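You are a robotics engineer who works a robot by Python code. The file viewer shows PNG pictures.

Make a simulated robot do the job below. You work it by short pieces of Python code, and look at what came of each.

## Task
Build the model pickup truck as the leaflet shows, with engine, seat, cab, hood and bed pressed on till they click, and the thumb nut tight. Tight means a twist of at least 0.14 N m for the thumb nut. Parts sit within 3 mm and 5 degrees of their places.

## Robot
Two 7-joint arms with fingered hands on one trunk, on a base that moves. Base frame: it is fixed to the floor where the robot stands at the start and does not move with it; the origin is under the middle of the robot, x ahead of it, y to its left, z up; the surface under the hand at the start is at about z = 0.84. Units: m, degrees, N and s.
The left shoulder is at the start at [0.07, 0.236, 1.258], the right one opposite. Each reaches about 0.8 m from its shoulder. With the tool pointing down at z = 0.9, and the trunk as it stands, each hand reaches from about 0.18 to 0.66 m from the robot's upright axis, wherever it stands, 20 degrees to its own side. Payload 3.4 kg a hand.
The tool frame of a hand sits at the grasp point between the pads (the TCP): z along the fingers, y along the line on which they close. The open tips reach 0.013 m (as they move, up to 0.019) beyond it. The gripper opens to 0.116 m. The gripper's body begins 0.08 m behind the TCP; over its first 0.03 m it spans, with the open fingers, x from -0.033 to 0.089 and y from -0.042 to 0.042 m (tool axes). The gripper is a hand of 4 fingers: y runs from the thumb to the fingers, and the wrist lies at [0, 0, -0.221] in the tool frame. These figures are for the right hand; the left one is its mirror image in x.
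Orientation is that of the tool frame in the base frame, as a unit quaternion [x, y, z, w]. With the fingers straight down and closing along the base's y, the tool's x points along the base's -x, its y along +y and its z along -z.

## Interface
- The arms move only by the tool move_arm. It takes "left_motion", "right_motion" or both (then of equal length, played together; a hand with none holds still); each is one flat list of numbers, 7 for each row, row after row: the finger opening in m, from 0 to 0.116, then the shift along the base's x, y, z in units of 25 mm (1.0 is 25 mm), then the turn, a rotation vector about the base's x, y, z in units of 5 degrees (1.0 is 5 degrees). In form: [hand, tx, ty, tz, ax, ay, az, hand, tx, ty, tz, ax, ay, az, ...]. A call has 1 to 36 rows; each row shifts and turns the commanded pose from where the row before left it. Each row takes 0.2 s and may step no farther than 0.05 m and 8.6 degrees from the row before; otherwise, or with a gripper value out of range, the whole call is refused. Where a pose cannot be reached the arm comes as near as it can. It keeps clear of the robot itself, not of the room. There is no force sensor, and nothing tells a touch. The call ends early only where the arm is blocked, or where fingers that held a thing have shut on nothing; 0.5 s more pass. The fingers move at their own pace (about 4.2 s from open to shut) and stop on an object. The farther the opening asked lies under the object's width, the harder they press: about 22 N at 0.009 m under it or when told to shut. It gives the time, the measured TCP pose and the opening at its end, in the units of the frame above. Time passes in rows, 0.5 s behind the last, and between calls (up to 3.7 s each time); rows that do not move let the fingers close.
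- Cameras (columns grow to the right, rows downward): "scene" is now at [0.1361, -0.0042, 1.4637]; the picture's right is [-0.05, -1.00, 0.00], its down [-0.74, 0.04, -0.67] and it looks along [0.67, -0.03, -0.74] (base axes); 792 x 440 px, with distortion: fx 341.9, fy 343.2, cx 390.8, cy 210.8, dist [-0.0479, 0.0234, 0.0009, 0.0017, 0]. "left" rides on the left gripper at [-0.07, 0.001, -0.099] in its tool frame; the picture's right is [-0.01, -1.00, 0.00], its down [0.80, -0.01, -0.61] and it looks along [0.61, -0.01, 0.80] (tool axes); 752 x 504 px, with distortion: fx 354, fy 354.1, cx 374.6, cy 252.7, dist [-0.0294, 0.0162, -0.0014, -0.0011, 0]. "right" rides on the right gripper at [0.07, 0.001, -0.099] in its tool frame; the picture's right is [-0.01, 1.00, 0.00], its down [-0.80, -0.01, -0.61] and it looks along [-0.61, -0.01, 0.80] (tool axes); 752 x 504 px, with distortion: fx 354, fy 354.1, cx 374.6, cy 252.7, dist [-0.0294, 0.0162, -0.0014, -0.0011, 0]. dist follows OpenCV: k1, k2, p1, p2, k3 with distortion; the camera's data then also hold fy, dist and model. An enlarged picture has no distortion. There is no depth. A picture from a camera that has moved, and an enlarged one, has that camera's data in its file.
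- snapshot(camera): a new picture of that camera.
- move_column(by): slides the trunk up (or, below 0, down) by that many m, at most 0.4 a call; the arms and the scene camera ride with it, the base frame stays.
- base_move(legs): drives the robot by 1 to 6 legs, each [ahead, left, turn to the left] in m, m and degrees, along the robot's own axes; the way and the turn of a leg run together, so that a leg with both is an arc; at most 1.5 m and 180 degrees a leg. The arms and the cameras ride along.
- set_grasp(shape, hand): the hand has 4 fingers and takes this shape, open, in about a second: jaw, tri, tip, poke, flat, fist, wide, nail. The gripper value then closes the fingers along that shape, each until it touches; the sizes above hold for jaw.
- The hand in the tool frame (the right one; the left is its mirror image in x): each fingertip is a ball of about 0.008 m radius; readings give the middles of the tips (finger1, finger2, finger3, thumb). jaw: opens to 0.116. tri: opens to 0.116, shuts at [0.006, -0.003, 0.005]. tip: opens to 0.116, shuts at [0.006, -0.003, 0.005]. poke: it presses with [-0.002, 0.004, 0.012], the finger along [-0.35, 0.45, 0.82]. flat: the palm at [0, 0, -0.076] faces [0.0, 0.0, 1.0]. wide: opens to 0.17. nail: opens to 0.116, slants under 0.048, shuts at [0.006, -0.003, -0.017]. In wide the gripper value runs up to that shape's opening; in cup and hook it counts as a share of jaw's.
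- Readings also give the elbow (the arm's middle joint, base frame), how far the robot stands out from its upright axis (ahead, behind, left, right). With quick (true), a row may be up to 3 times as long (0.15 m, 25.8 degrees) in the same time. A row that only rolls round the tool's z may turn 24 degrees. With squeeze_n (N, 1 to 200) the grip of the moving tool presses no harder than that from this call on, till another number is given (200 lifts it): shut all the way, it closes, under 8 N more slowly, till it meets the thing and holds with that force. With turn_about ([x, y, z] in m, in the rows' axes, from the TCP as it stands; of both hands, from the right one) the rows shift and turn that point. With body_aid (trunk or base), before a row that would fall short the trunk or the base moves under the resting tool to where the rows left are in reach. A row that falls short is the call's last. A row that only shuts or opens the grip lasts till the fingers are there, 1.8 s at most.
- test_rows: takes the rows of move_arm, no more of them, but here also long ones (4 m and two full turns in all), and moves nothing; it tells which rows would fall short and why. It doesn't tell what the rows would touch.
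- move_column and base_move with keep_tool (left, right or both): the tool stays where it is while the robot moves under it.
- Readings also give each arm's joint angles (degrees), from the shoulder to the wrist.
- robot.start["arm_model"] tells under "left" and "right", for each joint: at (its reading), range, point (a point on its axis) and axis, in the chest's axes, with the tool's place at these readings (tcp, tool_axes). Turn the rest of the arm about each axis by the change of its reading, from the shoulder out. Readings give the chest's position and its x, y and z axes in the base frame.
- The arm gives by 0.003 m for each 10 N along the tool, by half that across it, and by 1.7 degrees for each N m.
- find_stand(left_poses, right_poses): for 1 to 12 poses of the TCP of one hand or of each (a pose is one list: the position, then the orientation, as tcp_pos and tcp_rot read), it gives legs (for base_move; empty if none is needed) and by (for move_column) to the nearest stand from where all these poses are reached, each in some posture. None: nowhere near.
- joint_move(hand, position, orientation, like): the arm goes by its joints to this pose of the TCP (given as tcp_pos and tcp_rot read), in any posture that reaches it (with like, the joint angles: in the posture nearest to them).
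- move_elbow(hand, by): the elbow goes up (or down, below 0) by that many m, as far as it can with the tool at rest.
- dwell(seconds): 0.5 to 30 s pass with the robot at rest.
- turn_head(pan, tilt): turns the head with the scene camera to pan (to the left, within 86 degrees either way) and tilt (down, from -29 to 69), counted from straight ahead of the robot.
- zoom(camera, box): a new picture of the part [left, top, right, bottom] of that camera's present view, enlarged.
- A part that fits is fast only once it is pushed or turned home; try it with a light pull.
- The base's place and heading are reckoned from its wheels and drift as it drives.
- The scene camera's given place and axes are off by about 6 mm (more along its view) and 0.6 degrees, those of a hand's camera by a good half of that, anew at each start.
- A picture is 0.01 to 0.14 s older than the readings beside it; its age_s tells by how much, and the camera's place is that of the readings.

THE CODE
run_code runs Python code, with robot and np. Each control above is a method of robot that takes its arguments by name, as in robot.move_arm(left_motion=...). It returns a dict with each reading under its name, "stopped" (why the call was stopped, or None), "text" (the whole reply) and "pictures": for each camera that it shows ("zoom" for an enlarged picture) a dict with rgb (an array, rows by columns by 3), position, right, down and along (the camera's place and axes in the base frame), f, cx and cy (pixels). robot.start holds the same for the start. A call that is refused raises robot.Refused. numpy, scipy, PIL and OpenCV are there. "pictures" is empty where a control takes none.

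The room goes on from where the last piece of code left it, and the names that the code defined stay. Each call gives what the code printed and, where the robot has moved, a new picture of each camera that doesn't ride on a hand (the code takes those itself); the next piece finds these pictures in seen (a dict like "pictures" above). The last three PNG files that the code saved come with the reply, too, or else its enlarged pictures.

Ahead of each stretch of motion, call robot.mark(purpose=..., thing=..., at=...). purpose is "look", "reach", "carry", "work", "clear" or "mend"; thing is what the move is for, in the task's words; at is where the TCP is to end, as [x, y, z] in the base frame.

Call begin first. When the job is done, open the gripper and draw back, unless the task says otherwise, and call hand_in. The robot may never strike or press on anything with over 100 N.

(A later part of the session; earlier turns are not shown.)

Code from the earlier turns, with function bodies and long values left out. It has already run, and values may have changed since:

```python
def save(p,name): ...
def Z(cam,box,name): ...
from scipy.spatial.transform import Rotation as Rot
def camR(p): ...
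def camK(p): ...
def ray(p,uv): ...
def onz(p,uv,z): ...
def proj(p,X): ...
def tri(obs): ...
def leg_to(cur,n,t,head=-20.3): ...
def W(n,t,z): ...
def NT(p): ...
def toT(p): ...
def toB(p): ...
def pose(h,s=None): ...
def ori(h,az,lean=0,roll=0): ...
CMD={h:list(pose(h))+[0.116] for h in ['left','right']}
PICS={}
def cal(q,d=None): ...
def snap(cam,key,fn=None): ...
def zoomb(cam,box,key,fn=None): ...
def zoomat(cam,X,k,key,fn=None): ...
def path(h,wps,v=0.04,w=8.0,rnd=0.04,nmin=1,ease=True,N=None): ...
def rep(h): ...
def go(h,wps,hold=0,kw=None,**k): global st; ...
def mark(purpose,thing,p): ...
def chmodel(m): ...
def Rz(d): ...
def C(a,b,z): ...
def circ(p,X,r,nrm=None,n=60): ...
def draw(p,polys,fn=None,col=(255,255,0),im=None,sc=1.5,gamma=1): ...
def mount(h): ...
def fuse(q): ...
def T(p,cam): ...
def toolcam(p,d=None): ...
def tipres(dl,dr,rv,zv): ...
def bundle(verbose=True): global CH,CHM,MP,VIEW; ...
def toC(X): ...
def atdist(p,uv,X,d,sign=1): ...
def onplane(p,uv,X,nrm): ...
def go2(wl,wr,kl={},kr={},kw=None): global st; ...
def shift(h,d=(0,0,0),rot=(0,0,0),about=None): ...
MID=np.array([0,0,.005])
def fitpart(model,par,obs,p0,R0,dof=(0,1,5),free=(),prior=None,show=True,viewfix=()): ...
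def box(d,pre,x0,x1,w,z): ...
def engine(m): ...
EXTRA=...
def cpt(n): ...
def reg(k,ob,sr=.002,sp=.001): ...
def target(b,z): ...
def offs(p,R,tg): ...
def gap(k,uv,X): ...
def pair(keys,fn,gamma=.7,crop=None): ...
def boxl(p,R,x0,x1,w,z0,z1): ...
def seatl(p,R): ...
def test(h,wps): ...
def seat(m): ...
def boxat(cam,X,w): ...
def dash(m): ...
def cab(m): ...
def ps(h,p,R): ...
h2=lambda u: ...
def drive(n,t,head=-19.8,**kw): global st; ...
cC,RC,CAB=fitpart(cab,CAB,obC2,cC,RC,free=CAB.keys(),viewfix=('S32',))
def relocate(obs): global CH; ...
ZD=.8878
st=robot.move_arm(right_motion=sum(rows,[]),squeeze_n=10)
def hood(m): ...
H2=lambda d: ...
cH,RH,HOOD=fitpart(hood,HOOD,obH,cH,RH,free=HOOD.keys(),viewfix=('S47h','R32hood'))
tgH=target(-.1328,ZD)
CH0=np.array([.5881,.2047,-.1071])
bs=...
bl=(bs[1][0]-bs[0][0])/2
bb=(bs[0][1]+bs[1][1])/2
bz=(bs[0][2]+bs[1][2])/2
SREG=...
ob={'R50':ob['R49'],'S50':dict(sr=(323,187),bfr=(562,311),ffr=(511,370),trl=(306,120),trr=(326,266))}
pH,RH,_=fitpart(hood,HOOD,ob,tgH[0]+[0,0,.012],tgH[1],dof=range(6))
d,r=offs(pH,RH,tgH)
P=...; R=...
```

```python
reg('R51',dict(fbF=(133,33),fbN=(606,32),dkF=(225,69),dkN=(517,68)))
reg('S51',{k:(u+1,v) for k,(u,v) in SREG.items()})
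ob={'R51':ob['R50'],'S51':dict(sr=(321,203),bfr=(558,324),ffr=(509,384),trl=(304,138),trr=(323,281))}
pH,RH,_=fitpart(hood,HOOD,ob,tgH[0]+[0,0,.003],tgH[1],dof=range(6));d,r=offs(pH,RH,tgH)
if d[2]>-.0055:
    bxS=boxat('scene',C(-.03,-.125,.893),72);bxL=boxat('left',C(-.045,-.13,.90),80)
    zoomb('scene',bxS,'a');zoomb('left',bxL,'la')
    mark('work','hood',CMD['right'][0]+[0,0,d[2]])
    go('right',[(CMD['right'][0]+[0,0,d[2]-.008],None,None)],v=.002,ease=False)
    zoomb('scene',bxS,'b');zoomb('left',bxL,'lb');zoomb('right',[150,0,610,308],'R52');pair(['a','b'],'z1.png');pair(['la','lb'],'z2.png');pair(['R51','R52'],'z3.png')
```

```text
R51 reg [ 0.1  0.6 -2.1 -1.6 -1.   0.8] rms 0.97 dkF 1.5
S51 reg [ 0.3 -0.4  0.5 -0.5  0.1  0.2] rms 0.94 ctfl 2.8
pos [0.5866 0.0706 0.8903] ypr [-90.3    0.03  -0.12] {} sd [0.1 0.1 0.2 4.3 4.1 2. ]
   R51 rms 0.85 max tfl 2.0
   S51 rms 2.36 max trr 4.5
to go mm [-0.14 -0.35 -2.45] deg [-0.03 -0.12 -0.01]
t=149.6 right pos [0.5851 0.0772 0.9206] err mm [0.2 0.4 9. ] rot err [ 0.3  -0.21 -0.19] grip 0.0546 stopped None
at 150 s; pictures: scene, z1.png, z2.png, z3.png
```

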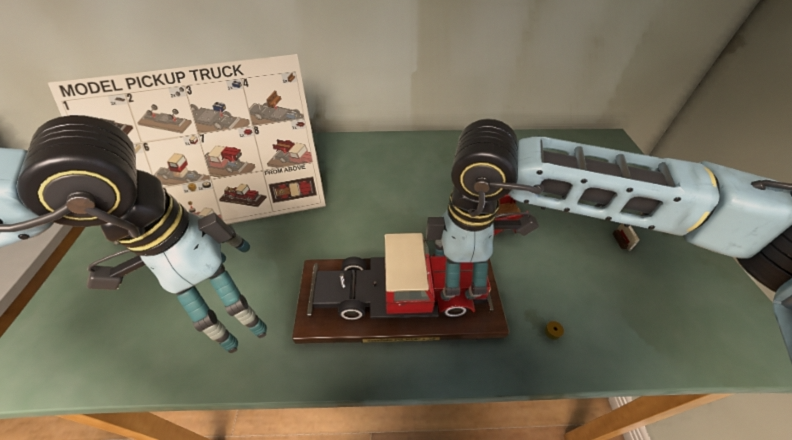

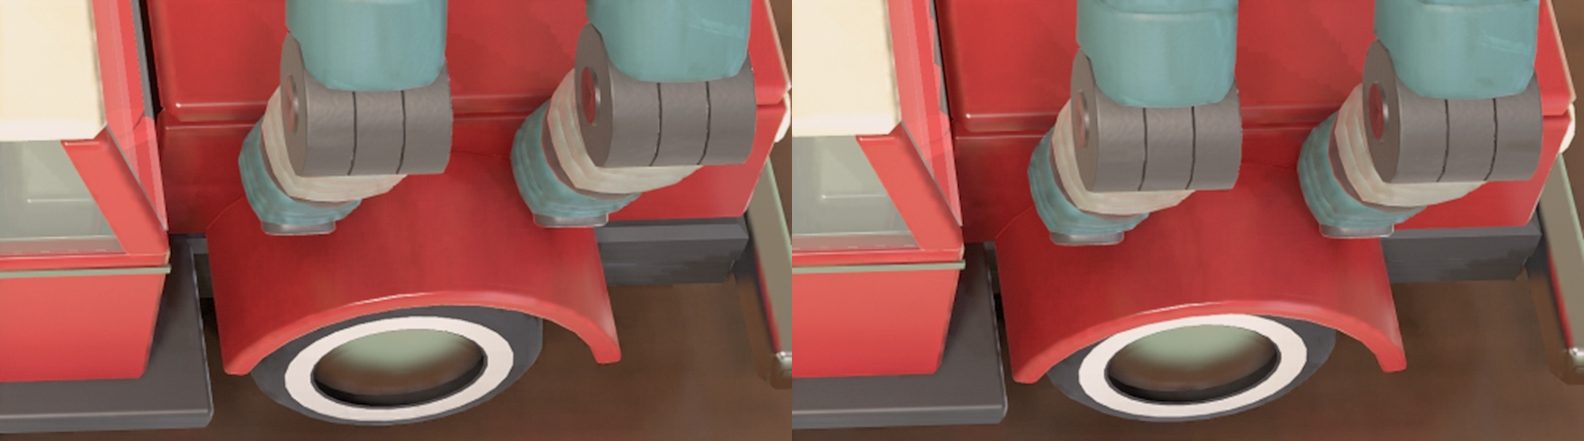

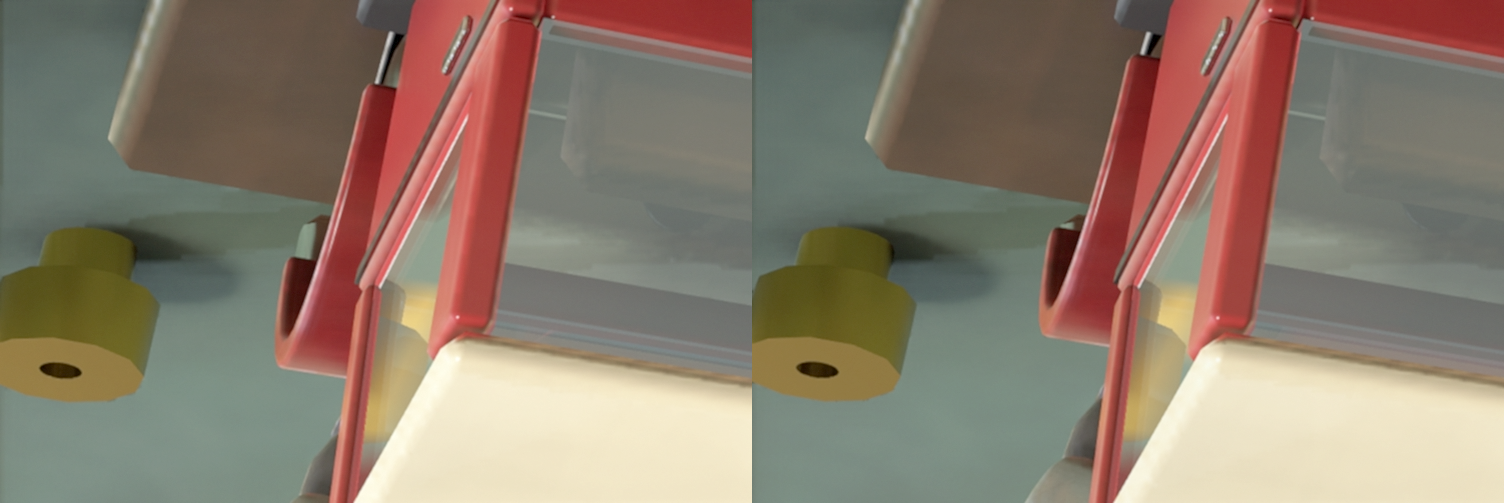

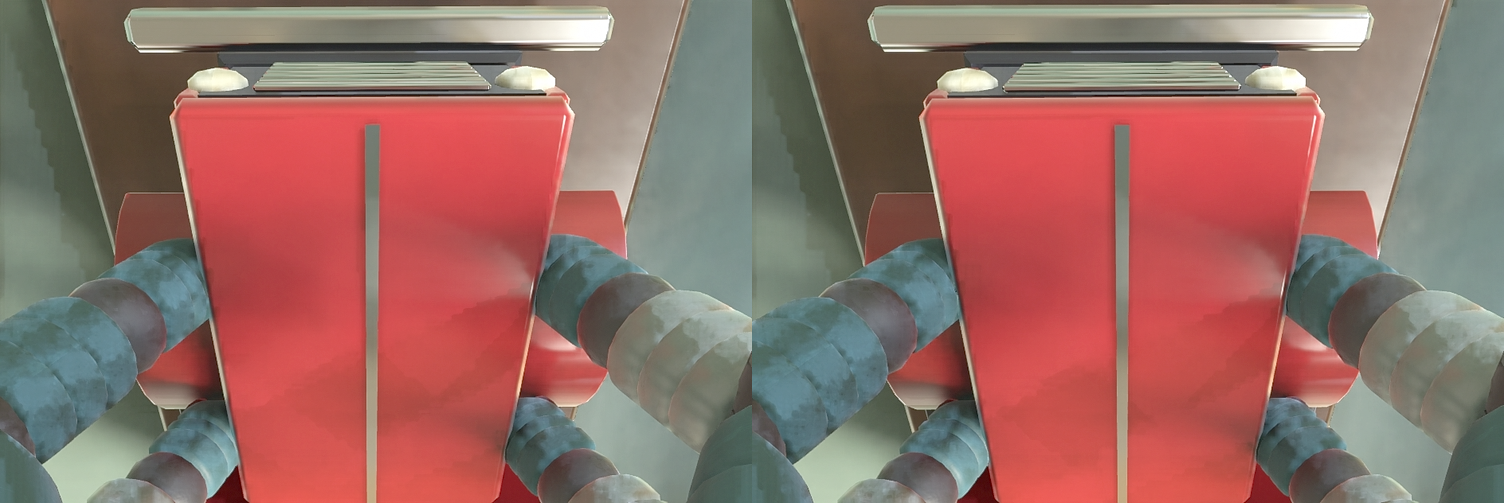

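```python
go('right',[(CMD['right'][0]+[0,0,.011],None,None)],v=.0016,ease=False,kw=dict(squeeze_n=3))
print(st['right_fingertips'])
zoomb('left',bxL,'lc');zoomb('right',[150,0,610,308],'R53');pair(['lb','lc'],'z1.png');pair(['R52','R53'],'z2.png');pair(['S32bed','s_bed'],'z3.png')
```

```text
t=151.5 right pos [0.5863 0.075  0.9235] err mm [ 1.5 -1.8  0.9] rot err [ 0.11 -0.08 -0.19] grip 0.0579 stopped None
[[0.019, 0.0371, 0.0051], [-0.0198, 0.0375, 0.0045], [-0.0188, -0.0372, 0.0057], [0.0192, -0.0374, 0.0043]]
at 152 s; pictures: scene, z1.png, z2.png, z3.png
```

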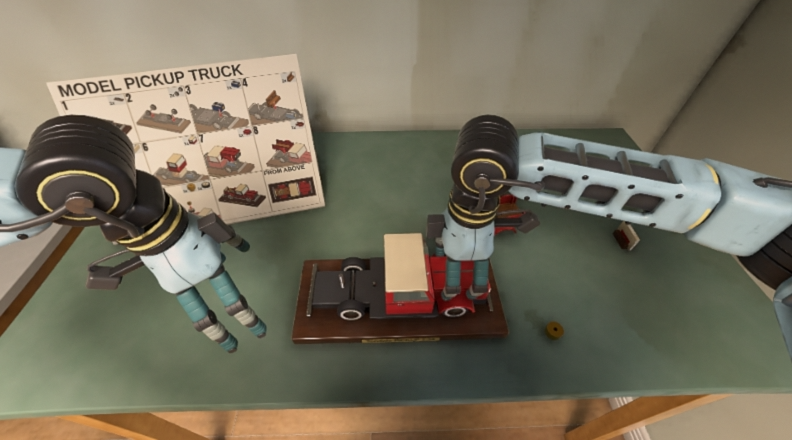

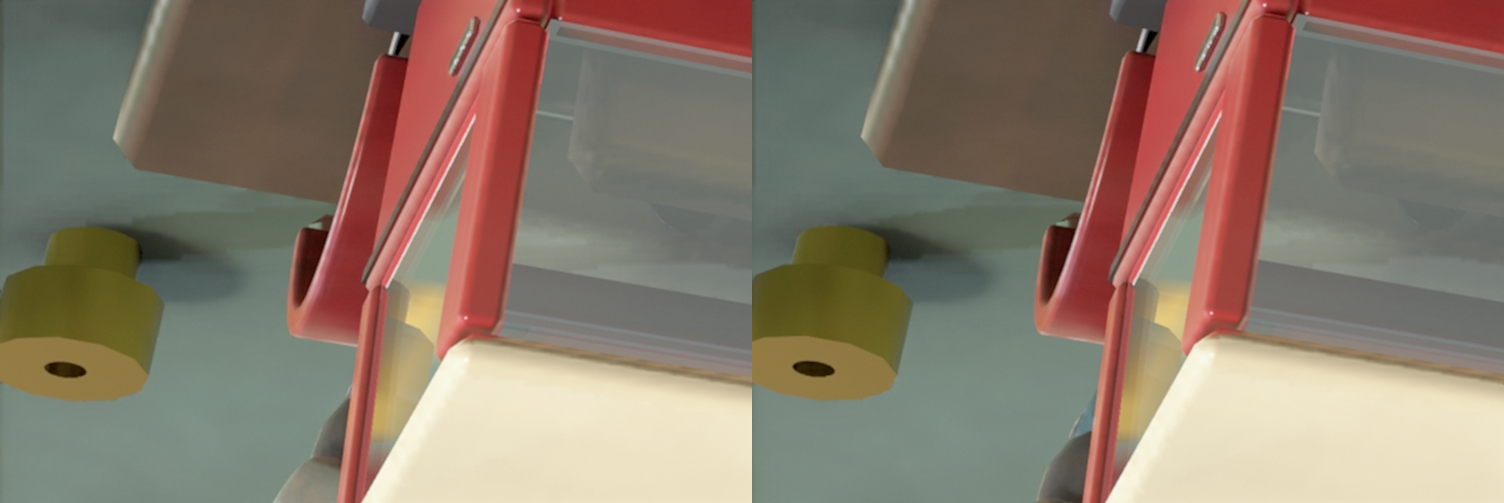

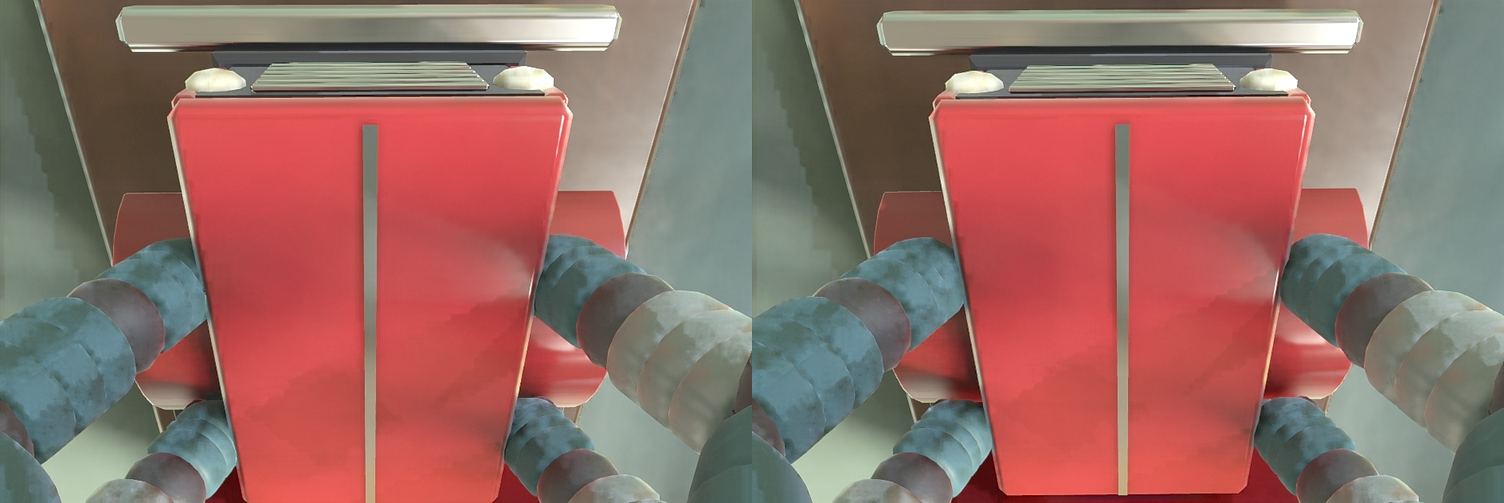

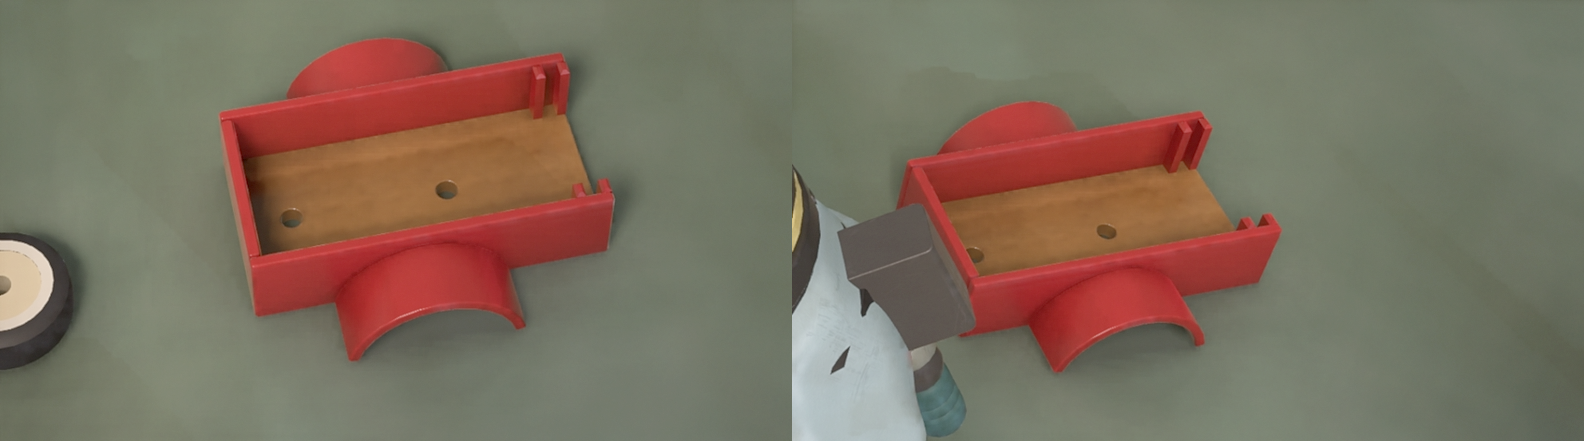

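```python
def bed(m):
    d={};box(d,'b',-m['L'],m['L'],m['W'],0);box(d,'t',-m['L'],m['L'],m['W'],m['H'])
    d['hs']=np.array([m['xs'],0,m['zf']]);d['hp']=np.array([m['xs']+.05,0,m['zf']])
    box(d,'f',m['fx']-m['fl'],m['fx']+m['fl'],m['fw'],m['fz']);return d
BED=dict(L=.056,W=.0295,H=.029,xs=-.011,zf=.005,fx=.004,fl=.028,fw=.0515,fz=.0025)
obB={'S32bed':dict(tfl=(252,258),trl=(613,194),tfr=(221,115),trr=(563,54),bfl=(256,316),brl=(609,249),hp=(291,217),hs=(446,189),ffl=(350,359),frl=(525,325))}
cB,RB,BED=fitpart(bed,BED,obB,np.array([.755,-.04,.8405]),Rz(101),free=['L','W','H','xs','zf','fx','fl'])
yB=Rot.from_matrix(RB).as_euler('ZYX',degrees=True)[0]
GB=np.array([.004,0,.0255]);Rg=ori('right',yB+180,0);pg=cB+RB@GB-Rg@MID
tgB=target(.05+BED['xs'],ZD);Rp=ori('right',90+CH[2],0);pp=tgB[0]+tgB[1]@GB-Rp@MID
test('right',[(CMD['right'][0]+[0,0,.05],None,None),(pg+[0,0,.05],Rg,None),(pg,None,None),(pg+[0,0,.13],None,None),((pg+pp)/2+[0,0,.13],ori('right',5,0),None),(pp+[0,0,.1],Rp,None),(pp,None,None)])
```

```text
pos [ 0.7692 -0.0465  0.8405] ypr [100.68   0.     0.  ] {'L': 55.5, 'W': 28.0, 'H': 28.7, 'xs': -10.6, 'zf': 6.8, 'fx': 4.2, 'fl': 27.0} sd [0.3 0.2 3.3 0.2 0.2 0.5 0.3 0.6 0.3 0.3]
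   S32bed rms 1.17 max tfl 3.0
every row is in reach
right fingertips at the last pose, as now bent (base frame): [[0.675, 0.024, 0.915], [0.661, -0.011, 0.915], [0.592, 0.015, 0.915], [0.605, 0.05, 0.915]]
at 152 s; pictures: scene
```

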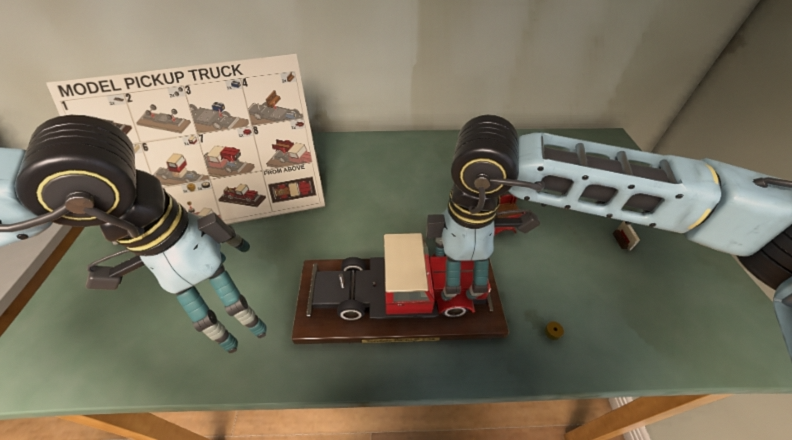

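```python
mark('clear','hood',CMD['right'][0]+[0,0,.05])
go('right',[(None,None,0.073)],kw=dict(squeeze_n=200))
mark('reach','bed',pg)
go2([([.555,.49,.975],ori('left',98,15),None)],[(CMD['right'][0]+[0,-.006,.055],None,None),(pg+[0,0,.085],Rg,None),(pg+[0,0,.032],None,None)],kr=dict(v=.03,rnd=.025))
zoomb('right',[165,0,595,288],'R54');zoomat('scene',cB+[0,0,.02],6,'S54')
for i,k in enumerate(['R54','S54']): draw(PICS[k],[[cB+RB@v] for v in bed(BED).values()],f'z{i+1}.png',sc=2,gamma=.7)
zoomat('scene',C(0,-.05,.9),4,'S54c','z3.png');zoomat('left',C(0,.04,.9),4,'L54')
```

```text
t=152.5 right pos [0.5851 0.077  0.9255] err mm [0.3 0.2 2.9] rot err [-0.04 -0.11 -0.19] grip 0.0724 stopped None
t=156.3 left pos [0.5535 0.4901 0.9768] err mm [-1.5  0.1  1.8] rot err [-0.2  -0.03  0.02] grip 0.1149 stopped None
t=156.3 right pos [ 0.77   -0.0448  0.9034] err mm [ 1.5 -2.2  0.4] rot err [-0.2   0.11  0.05] grip 0.073 stopped None
at 156 s; pictures: scene, z1.png, z2.png, z3.png
```

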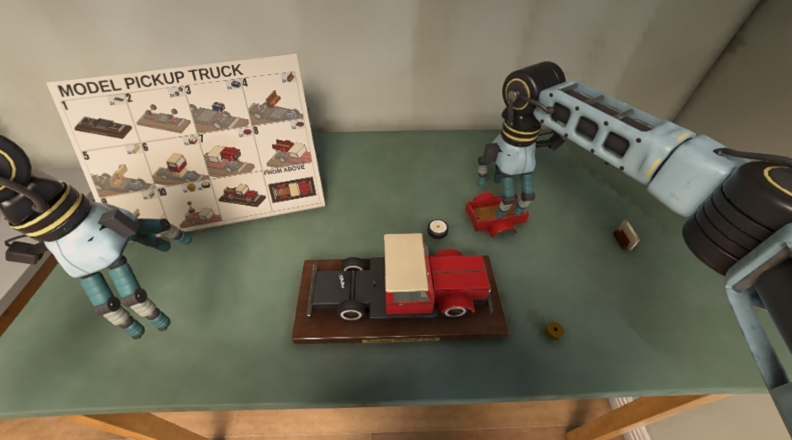

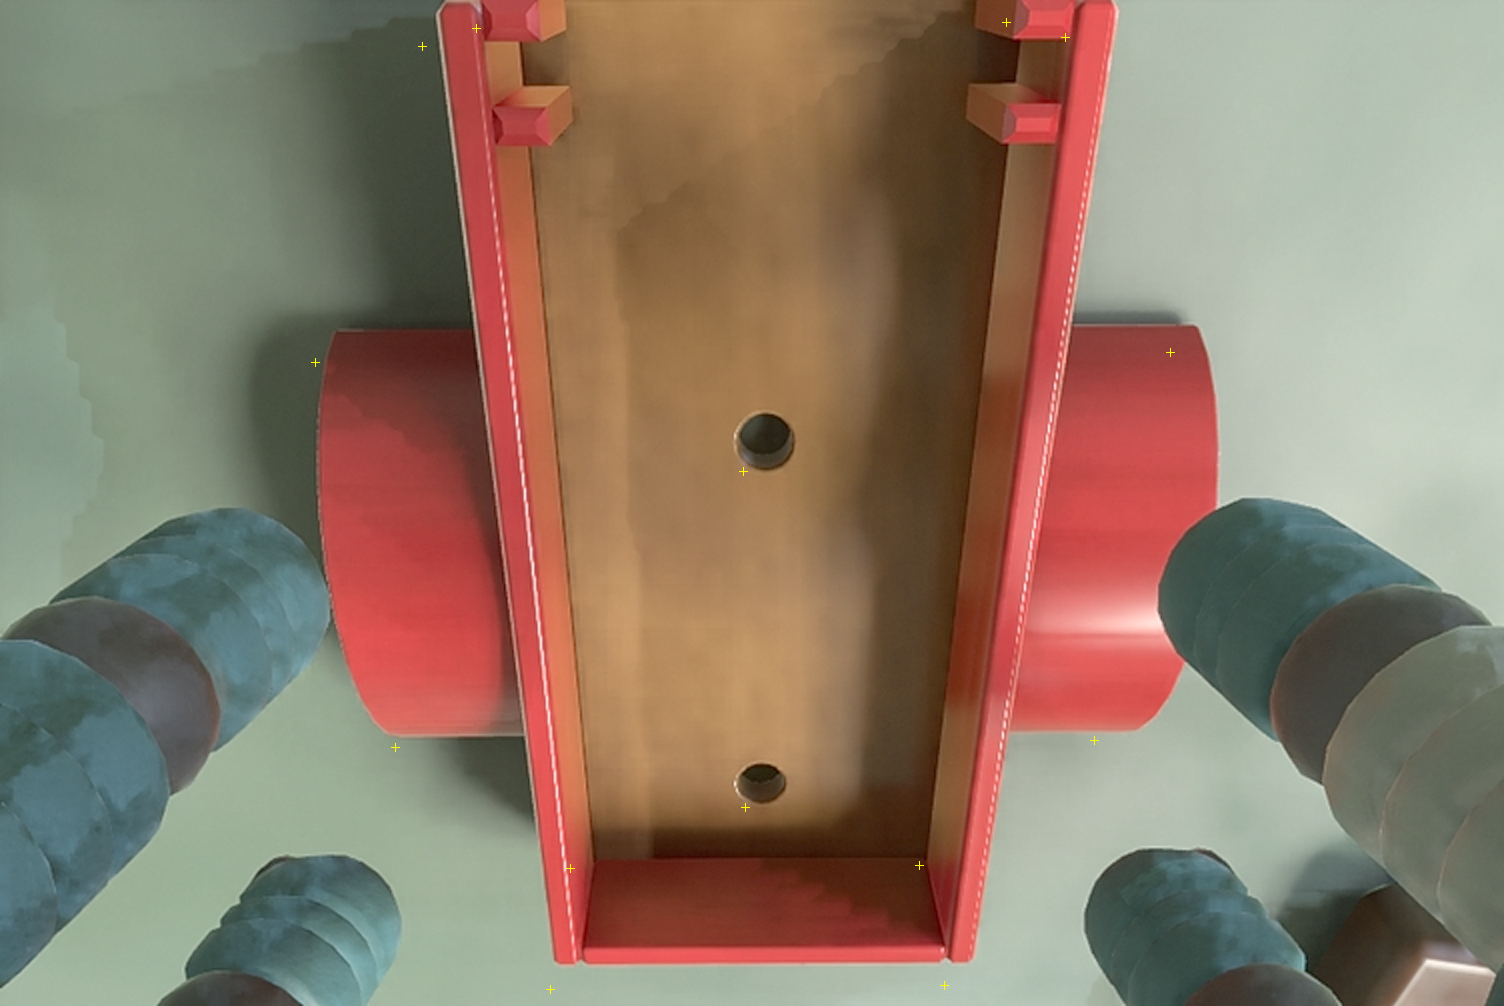

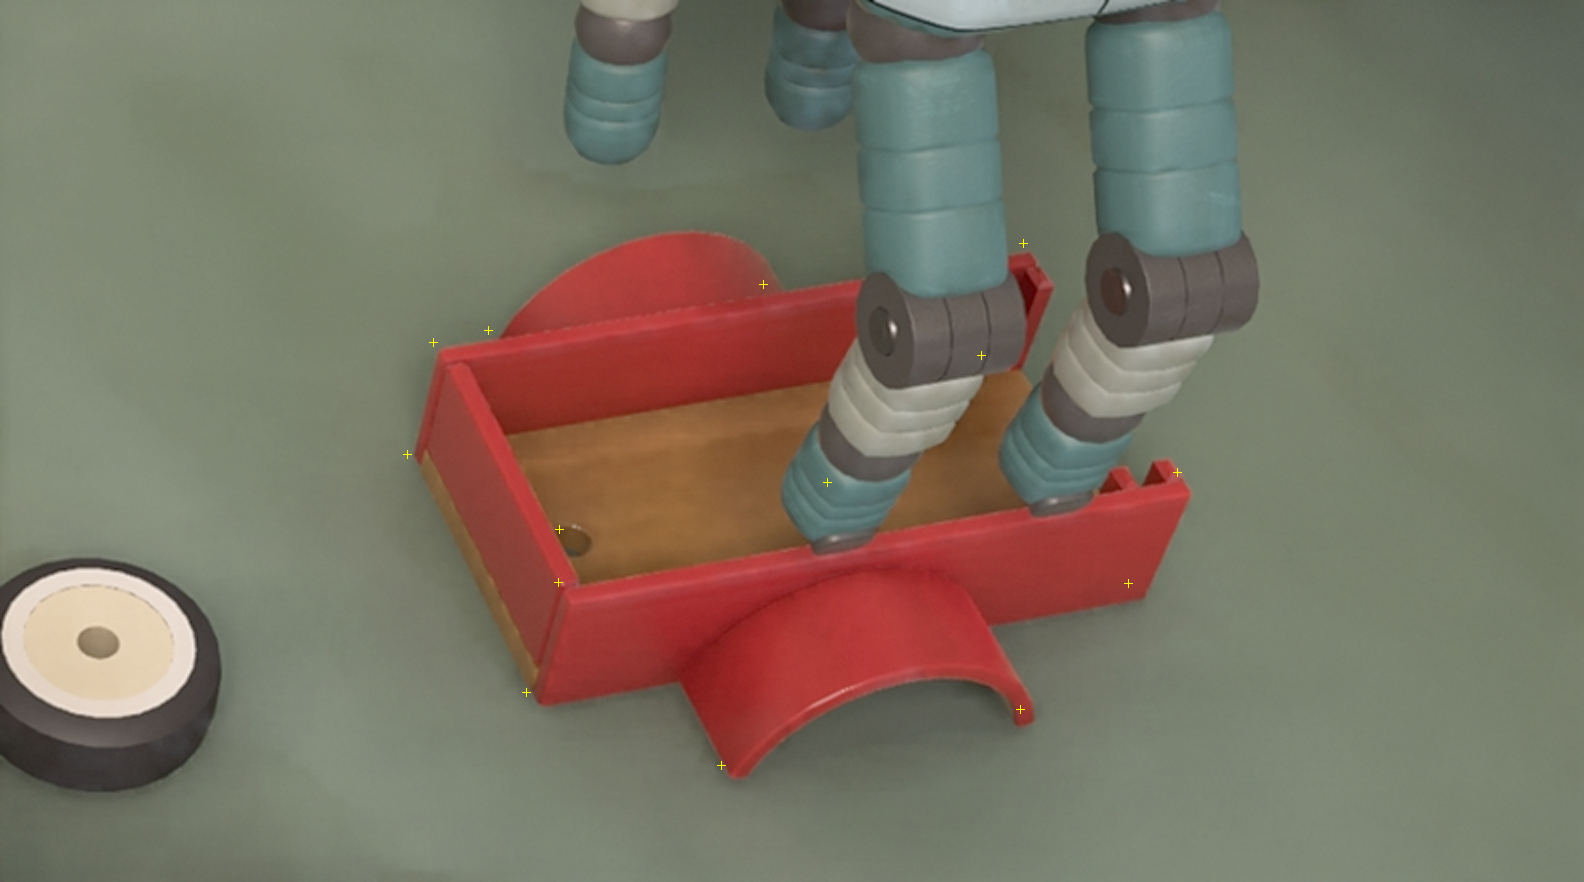

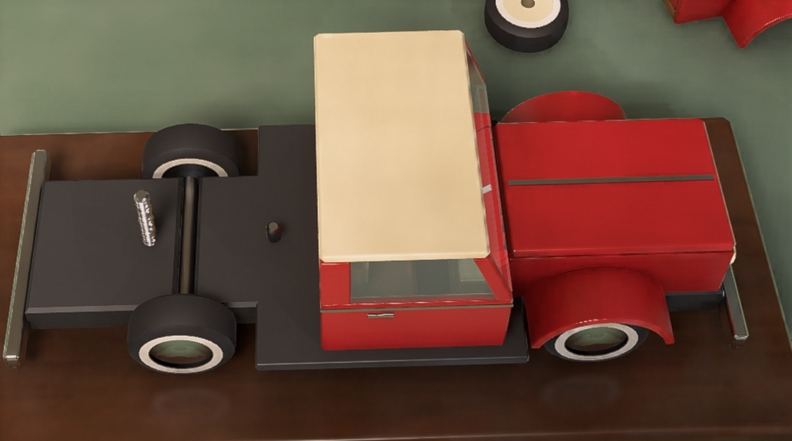

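```python
def bed(m):
    d={};box(d,'b',-m['L'],m['L'],m['W'],0);box(d,'t',-m['L'],m['L'],m['W'],m['H'])
    d['hs']=np.array([m['xs'],0,m['zf']]);d['hp']=np.array([m['xs']+.05,0,m['zf']])
    box(d,'f',m['fx']-m['fl'],m['fx']+m['fl'],m['fw'],m['fz']);box(d,'r',m['r0'],m['r1'],m['rw'],m['H']);box(d,'i',0,m['ix'],m['iw'],m['zf']);return d
BED.update(r0=-.054,r1=-.044,rw=.023,ix=.052,iw=.025)
obB={'R54':H2(dict(trr=(440,5),trl=(1119,2),tfr=(554,963),tfl=(973,960),hs=(764,441),hp=(760,783),frr=(337,330),frl=(1197,325),rfr=(522,123),rfl=(1036,123),rrr=(510,20),rrl=(1050,18),ifr=(595,859),ifl=(926,857))),
'S54':H2(dict(tfr=(440,352),tfl=(569,600),trl=(1189,491),trr=(1029,253),bfr=(415,460),bfl=(542,705),brl=(1144,598),hp=(573,541),frl=(1033,722),ffl=(731,777)))}
cB,RB,BED=fitpart(bed,BED,obB,cB,RB,free=BED.keys(),viewfix=('S54',))
yB=Rot.from_matrix(RB).as_euler('ZYX',degrees=True)[0];p=PICS['R54']
mid=p['tp']+p['tR']@MID;print(RB.T@(mid-cB));r=Rot.from_matrix(ori('right',yB+180,0)@p['tR'].T).as_rotvec(degrees=True);print(r)
GB=np.array([BED['fx'],0,.0245])
pg,Rg=shift('right',cB+RB@GB-mid,r,mid)
go('right',[(pg+[0,0,.015],Rg,None),(pg,None,.068)],v=.011,rnd=.006)
go('right',[(None,None,0.046)],hold=2)
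print(st['right_fingertips'])
zoomb('right',[130,0,630,335],'R55','z1.png');zoomat('scene',cB+[0,0,.02],6,'S55','z2.png')
```

```text
pos [ 0.7669 -0.0498  0.8405] ypr [100.3   0.    0. ] {'L': 55.3, 'W': 29.4, 'H': 27.0, 'xs': -11.1, 'zf': 5.5, 'fx': 3.9, 'fl': 27.0, 'fw': 51.4, 'fz': 1.6, 'r0': -54.2, 'r1': -46.4, 'rw': 23.6, 'ix': 52.6, 'iw': 25.6} sd [0.1 0.2 1.3 0.2 0.1 0.4 0.3 0.6 0.3 0.3 0.2 0.5 0.2 0.2 0.1 0.5 0.3 0.6
 0.4 0.6]
   R54 rms 0.58 max hs 1.2
   S54 rms 0.99 max bfr 2.8
[ 0.0047 -0.0035  0.0577]
[ 0.2347 -0.1256 -0.4467]
t=157.8 right pos [ 0.7656 -0.045   0.8724] err mm [ 0.4 -1.   2.5] rot err [-0.02  0.27  0.  ] grip 0.067 stopped None
t=159.4 right pos [ 0.7658 -0.0451  0.8725] err mm [ 0.6 -1.1  2.6] rot err [0.12 0.06 0.  ] grip 0.0538 stopped None
[[0.0192, 0.0348, 0.0052], [-0.0189, 0.035, 0.0042], [-0.0191, -0.0348, 0.0042], [0.0192, -0.0351, 0.0038]]
at 159 s; pictures: scene, z1.png, z2.png
```

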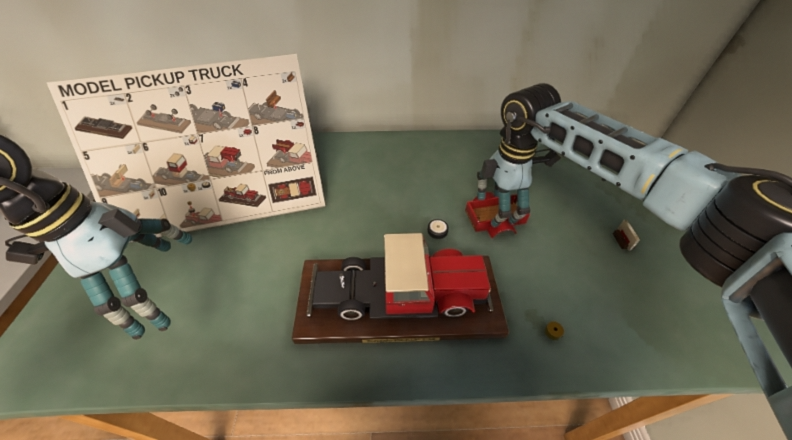

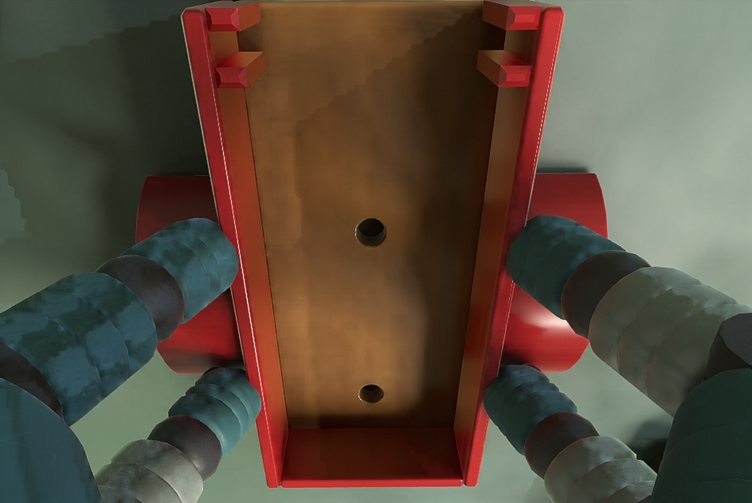

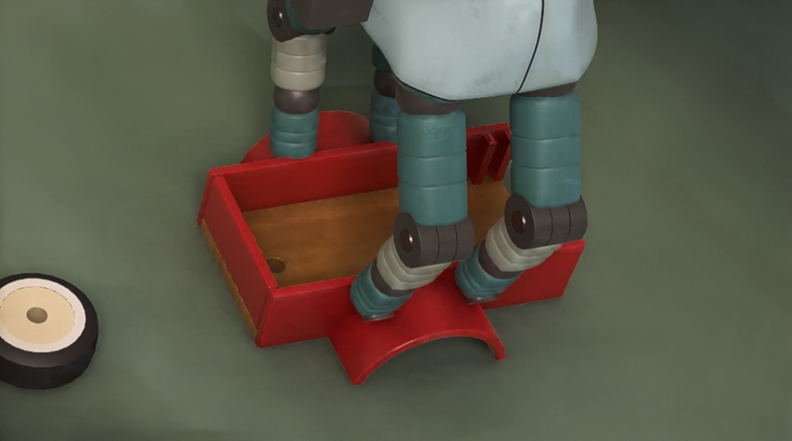

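```python
OBB=dict(trr=(181,10),trl=(564,8),tfr=(266,487),tfl=(476,486),hs=(371,232),hp=(371,393),frr=(147,177),frl=(596,173),rfr=(231,75),rfl=(517,74),rrr=(223,17),rrl=(525,16),ifr=(288,428),ifl=(454,427))
o={'R55':OBB,'S55':dict(tfr=(211,169),tfl=(273,293),trl=(586,241),bfr=(197,222),bfl=(259,347),brl=(562,295),hp=(276,265),frl=(507,356),ffl=(354,383))}
c2,R2,_=fitpart(bed,BED,o,cB,RB,dof=range(6),viewfix=('S55',));p=PICS['R55']
print([R2.T@(p['tp']+p['tR']@np.array(t)-c2) for t in st['right_fingertips']])
```

```text
pos [ 0.7661 -0.0492  0.8418] ypr [99.79 -0.03 -0.04] {} sd [0.1 0.1 0.2 2.6 4.  1.3 0.5 0.3 0.6]
   R55 rms 0.98 max frr 2.6
   S55 rms 1.04 max trl 2.2
[array([-0.0148,  0.0345,  0.0254]), array([0.0233, 0.035 , 0.0266]), array([ 0.0241, -0.0348,  0.0268]), array([-0.0142, -0.0354,  0.027 ])]
at 159 s; pictures: none, as the robot has not moved
```

```python
GB=np.array([.0046,0,.0265]);tgB=target(.05+BED['xs'],ZD);Rp=ori('right',90+CH[2]+.4,0);pp=tgB[0]+tgB[1]@GB-Rp@MID
mark('carry','bed',pp)
go('right',[(pg+[0,0,.02],None,None)],v=.01)
zoomb('right',[130,0,630,335],'R56');pair(['R55','R56'],'z1.png');print(st['right_fingertips'])
```

```text
t=160.6 right pos [ 0.7657 -0.0456  0.8911] err mm [ 0.5 -1.6  1.2] rot err [ 0.01 -0.14  0.  ] grip 0.054 stopped None
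[[0.0192, 0.0348, 0.0052], [-0.0189, 0.035, 0.0042], [-0.0182, -0.0348, 0.0051], [0.0192, -0.0351, 0.0038]]
at 161 s; pictures: scene, z1.png
```

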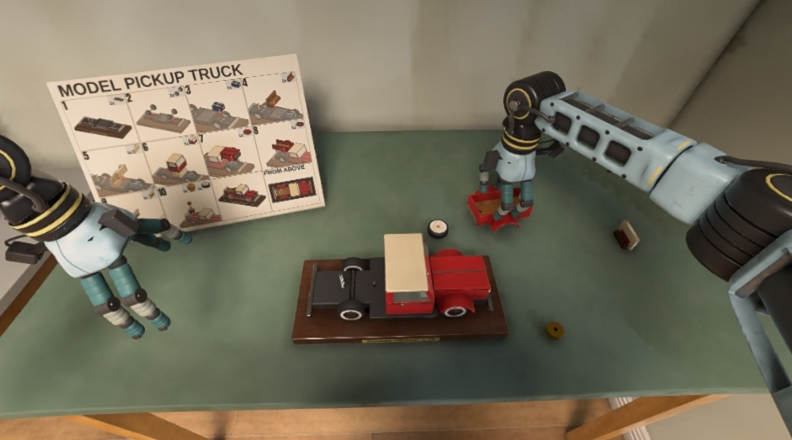

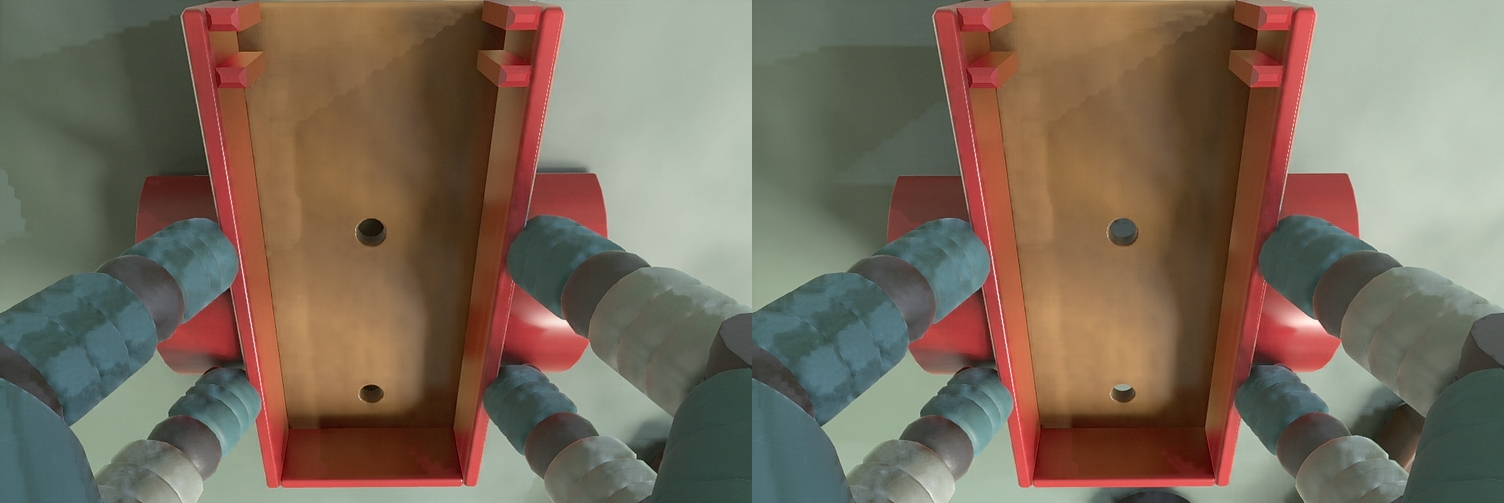

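```python
go('right',[([.755,-.02,.99],ori('right',yB+180+25,0),None),([.71,.17,1.005],ori('right',30,0),None),(pp+[0,.014,.07],Rp,None),(pp+[0,.003,.041],None,None)],v=.028,rnd=.035)
print(st['right_joint angles'])
zoomb('right',[130,0,630,335],'R57','z1.png');zoomat('scene',C(0,.02,.915),4.5,'S57');pair(['S57'],'z2.png');zoomat('left',C(0,.05,.915),4.5,'L57');pair(['L57'],'z3.png')
```

```text
t=166.0 right pos [0.5887 0.2412 0.9607] err mm [1.4 0.9 0.4] rot err [ 0.04  0.25 -0.31] grip 0.0539 stopped None
[88.1, 8.6, -85.2, 91.1, -91.7, 94.3, -97.1]
at 166 s; pictures: scene, z1.png, z2.png, z3.png
```

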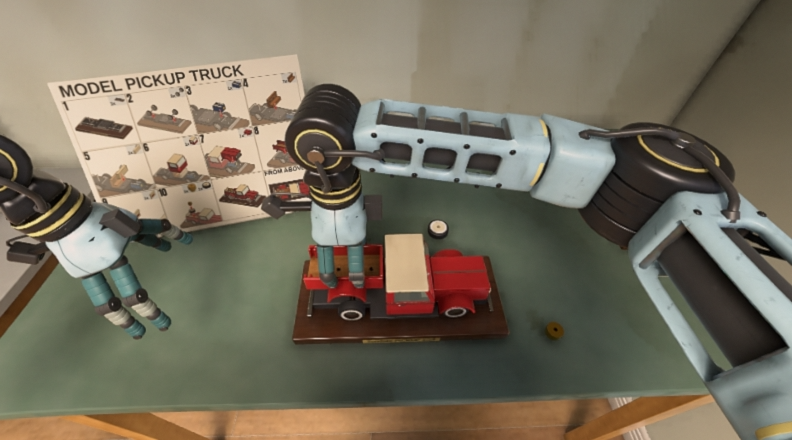

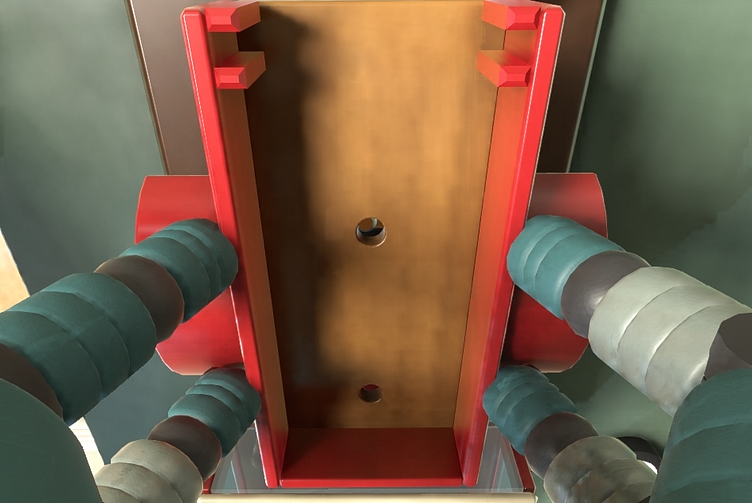

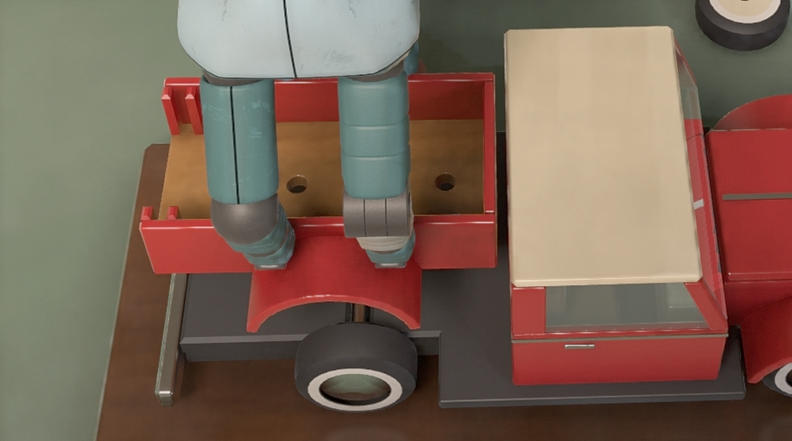

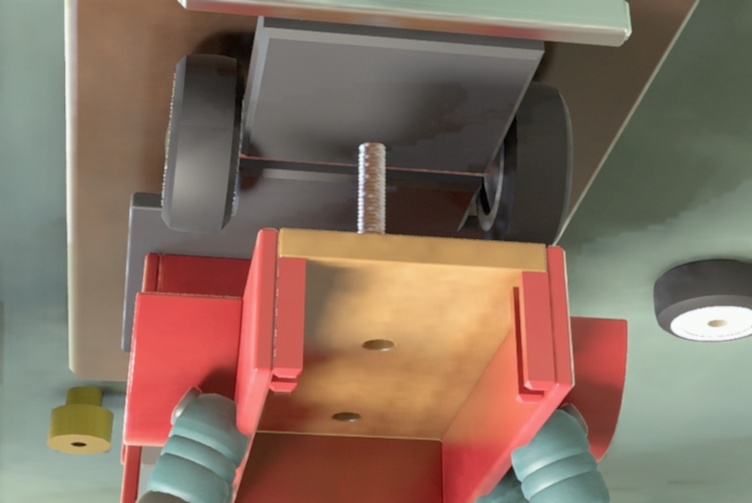

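```python
EXTRA.update(scb=(0,.0528,ZD))
LREG=dict(rsNL=(270,39),rsFL=(532,61),plNL=(131,207),plNR=(122,351),cbrr=(147,253),scb=(372,142));reg('L57',LREG)
SREG=dict(rsNL=(186,336),plNL=(440,401),plNR=(745,392),cbrr=(514,384),cbfr=(719,379),ctrl=(505,31),ctfl=(672,27));reg('S57',SREG)
ob={'L57':dict(brr=(260,229),brl=(563,247),trr=(252,370),trl=(574,386),hs=(378,345),hp=(346,417),ifl=(442,440)),
'S57':dict(brr=(155,274),bfr=(495,267),trr=(140,226),tfr=(496,220),trl=(163,79),tfl=(494,73),hs=(297,184),hp=(444,182),frr=(247,331),ffr=(421,327))}
pB,RB,_=fitpart(bed,BED,ob,tgB[0]+[0,0,.04],tgB[1],dof=range(6));d,r=offs(pB,RB,tgB)
for k in ['hs','hp']: print(k,toC(tri([(PICS[v],ob[v][k]) for v in ob])[0]))
P,R=shift('right',[d[0],d[1],d[2]+.036],r,pB)
go('right',[(P,R,None)],v=.003,ease=False)
zoomb('right',[330,120,424,183],'R58','z1.png');zoomat('scene',C(0,.02,.915),4.5,'S58');pair(['S58'],'z2.png');zoomat('left',C(0,.05,.915),4.5,'L58');pair(['L58'],'z3.png')
```

```text
L57 reg [ 1.5  2.2 -1.   0.6 -0.8 -0.1] rms 1.15 rsNL 2.8
S57 reg [ 0.  -0.9 -0.8 -0.3  0.   0.5] rms 1.08 ctfl 2.6
pos [0.5888 0.2455 0.9303] ypr [-90.31   0.54  -0.27] {} sd [0.1 0.2 0.1 2.3 3.5 2.1]
   L57 rms 1.57 max trl 4.3
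   S57 rms 1.56 max trl 2.9
to go mm [ -1.48  -3.53 -42.54] deg [-0.54 -0.27  0.01]
hs [0.0015 0.0534 0.9359]
hp [0.0012 0.0038 0.9355]
t=167.0 right pos [0.5859 0.2375 0.9551] err mm [0.2 0.4 1.3] rot err [-0.03  0.25 -0.32] grip 0.0539 stopped None
at 167 s; pictures: scene, z1.png, z2.png, z3.png
```

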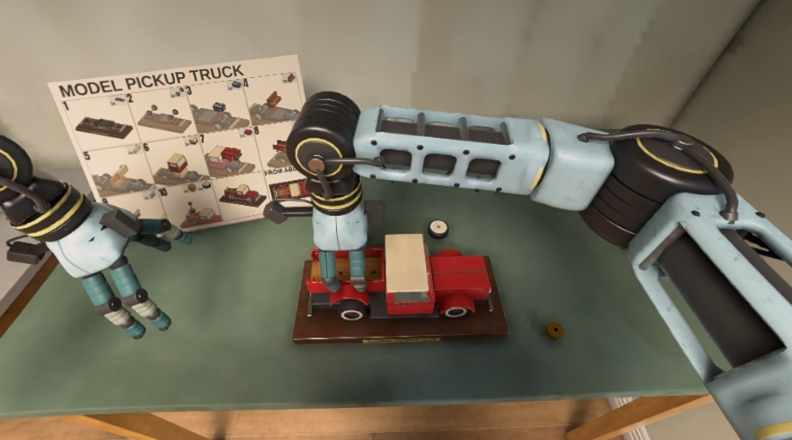

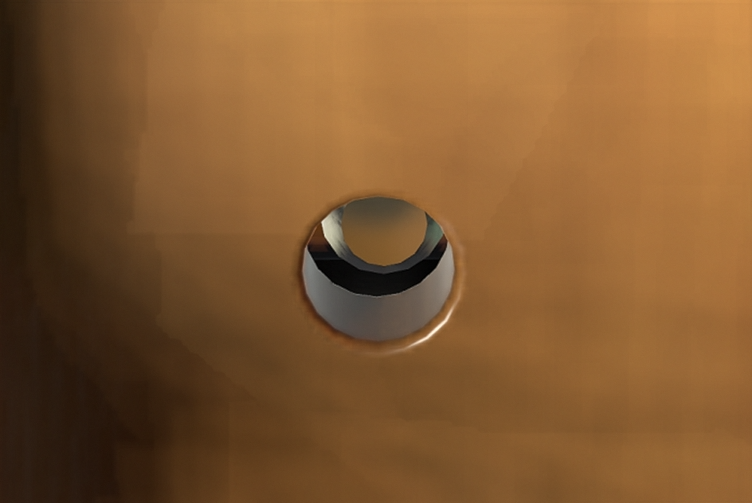

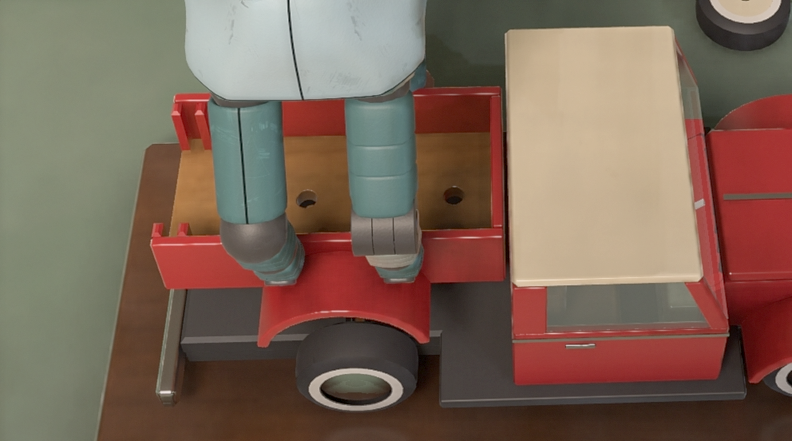

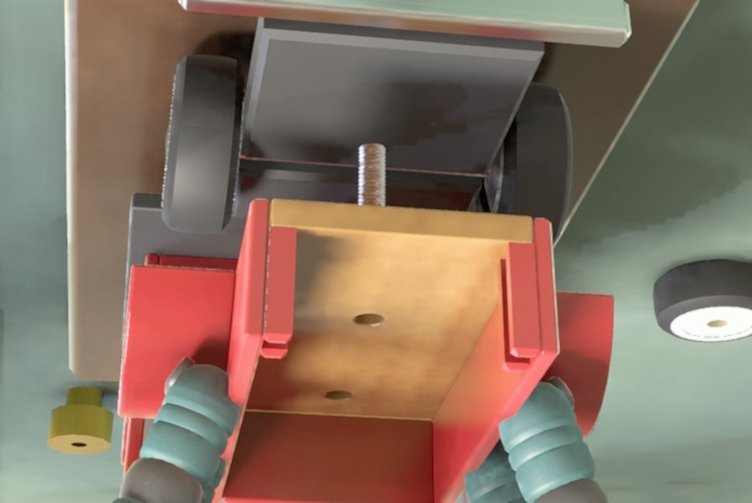

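```python
reg('L58',LREG);reg('S58',{k:(u+1,v) for k,(u,v) in SREG.items()})
ob={'L58':dict(brr=(252,199),brl=(550,219),trr=(244,336),trl=(558,352),hs=(369,320),hp=(338,395),ifl=(433,421)),
'S58':dict(brr=(165,290),bfr=(502,280),trr=(151,242),tfr=(503,233),trl=(173,96),tfl=(500,87),hs=(306,199),hp=(453,195),frr=(258,346),ffr=(430,341))}
pB,RB,_=fitpart(bed,BED,ob,tgB[0]+[0,0,.036],tgB[1],dof=range(6));d,r=offs(pB,RB,tgB)
e=onz(PICS['R58'],(384,231),.9217)-onz(PICS['R58'],(378,225),pB[2]);print(e)
dd=(d[:2]+e[:2])/2
P,R=shift('right',[dd[0],dd[1],-.0005],r*.7,pB)
go('right',[(P,R,None),(P+[0,0,-.009],None,None)],v=.0018,rnd=.0005,ease=False)
zoomb('right',[130,0,630,335],'R59');pair(['R57','R59'],'z1.png');zoomat('left',C(0,.05,.915),4.5,'L59');pair(['L58','L59'],'z2.png')
```

```text
L58 reg [ 1.5  2.2 -1.   0.6 -0.7 -0.1] rms 1.15 rsNL 2.8
S58 reg [ 0.1 -1.2 -0.7 -0.4  0.   0.5] rms 1.08 ctfl 2.6
pos [0.5871 0.2432 0.9241] ypr [-90.32  -0.21  -0.17] {} sd [0.1 0.1 0.1 2.5 3.7 2.1]
   L58 rms 1.41 max brl 3.4
   S58 rms 1.7 max trr 2.7
to go mm [  0.28  -1.29 -36.34] deg [ 0.21 -0.18  0.01]
[ 0.0003 -0.0013 -0.0024]
t=168.5 right pos [0.5852 0.2368 0.9462] err mm [-0.7  1.1  1.9] rot err [ 0.04  0.08 -0.17] grip 0.0539 stopped None
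at 169 s; pictures: scene, z1.png, z2.png
```

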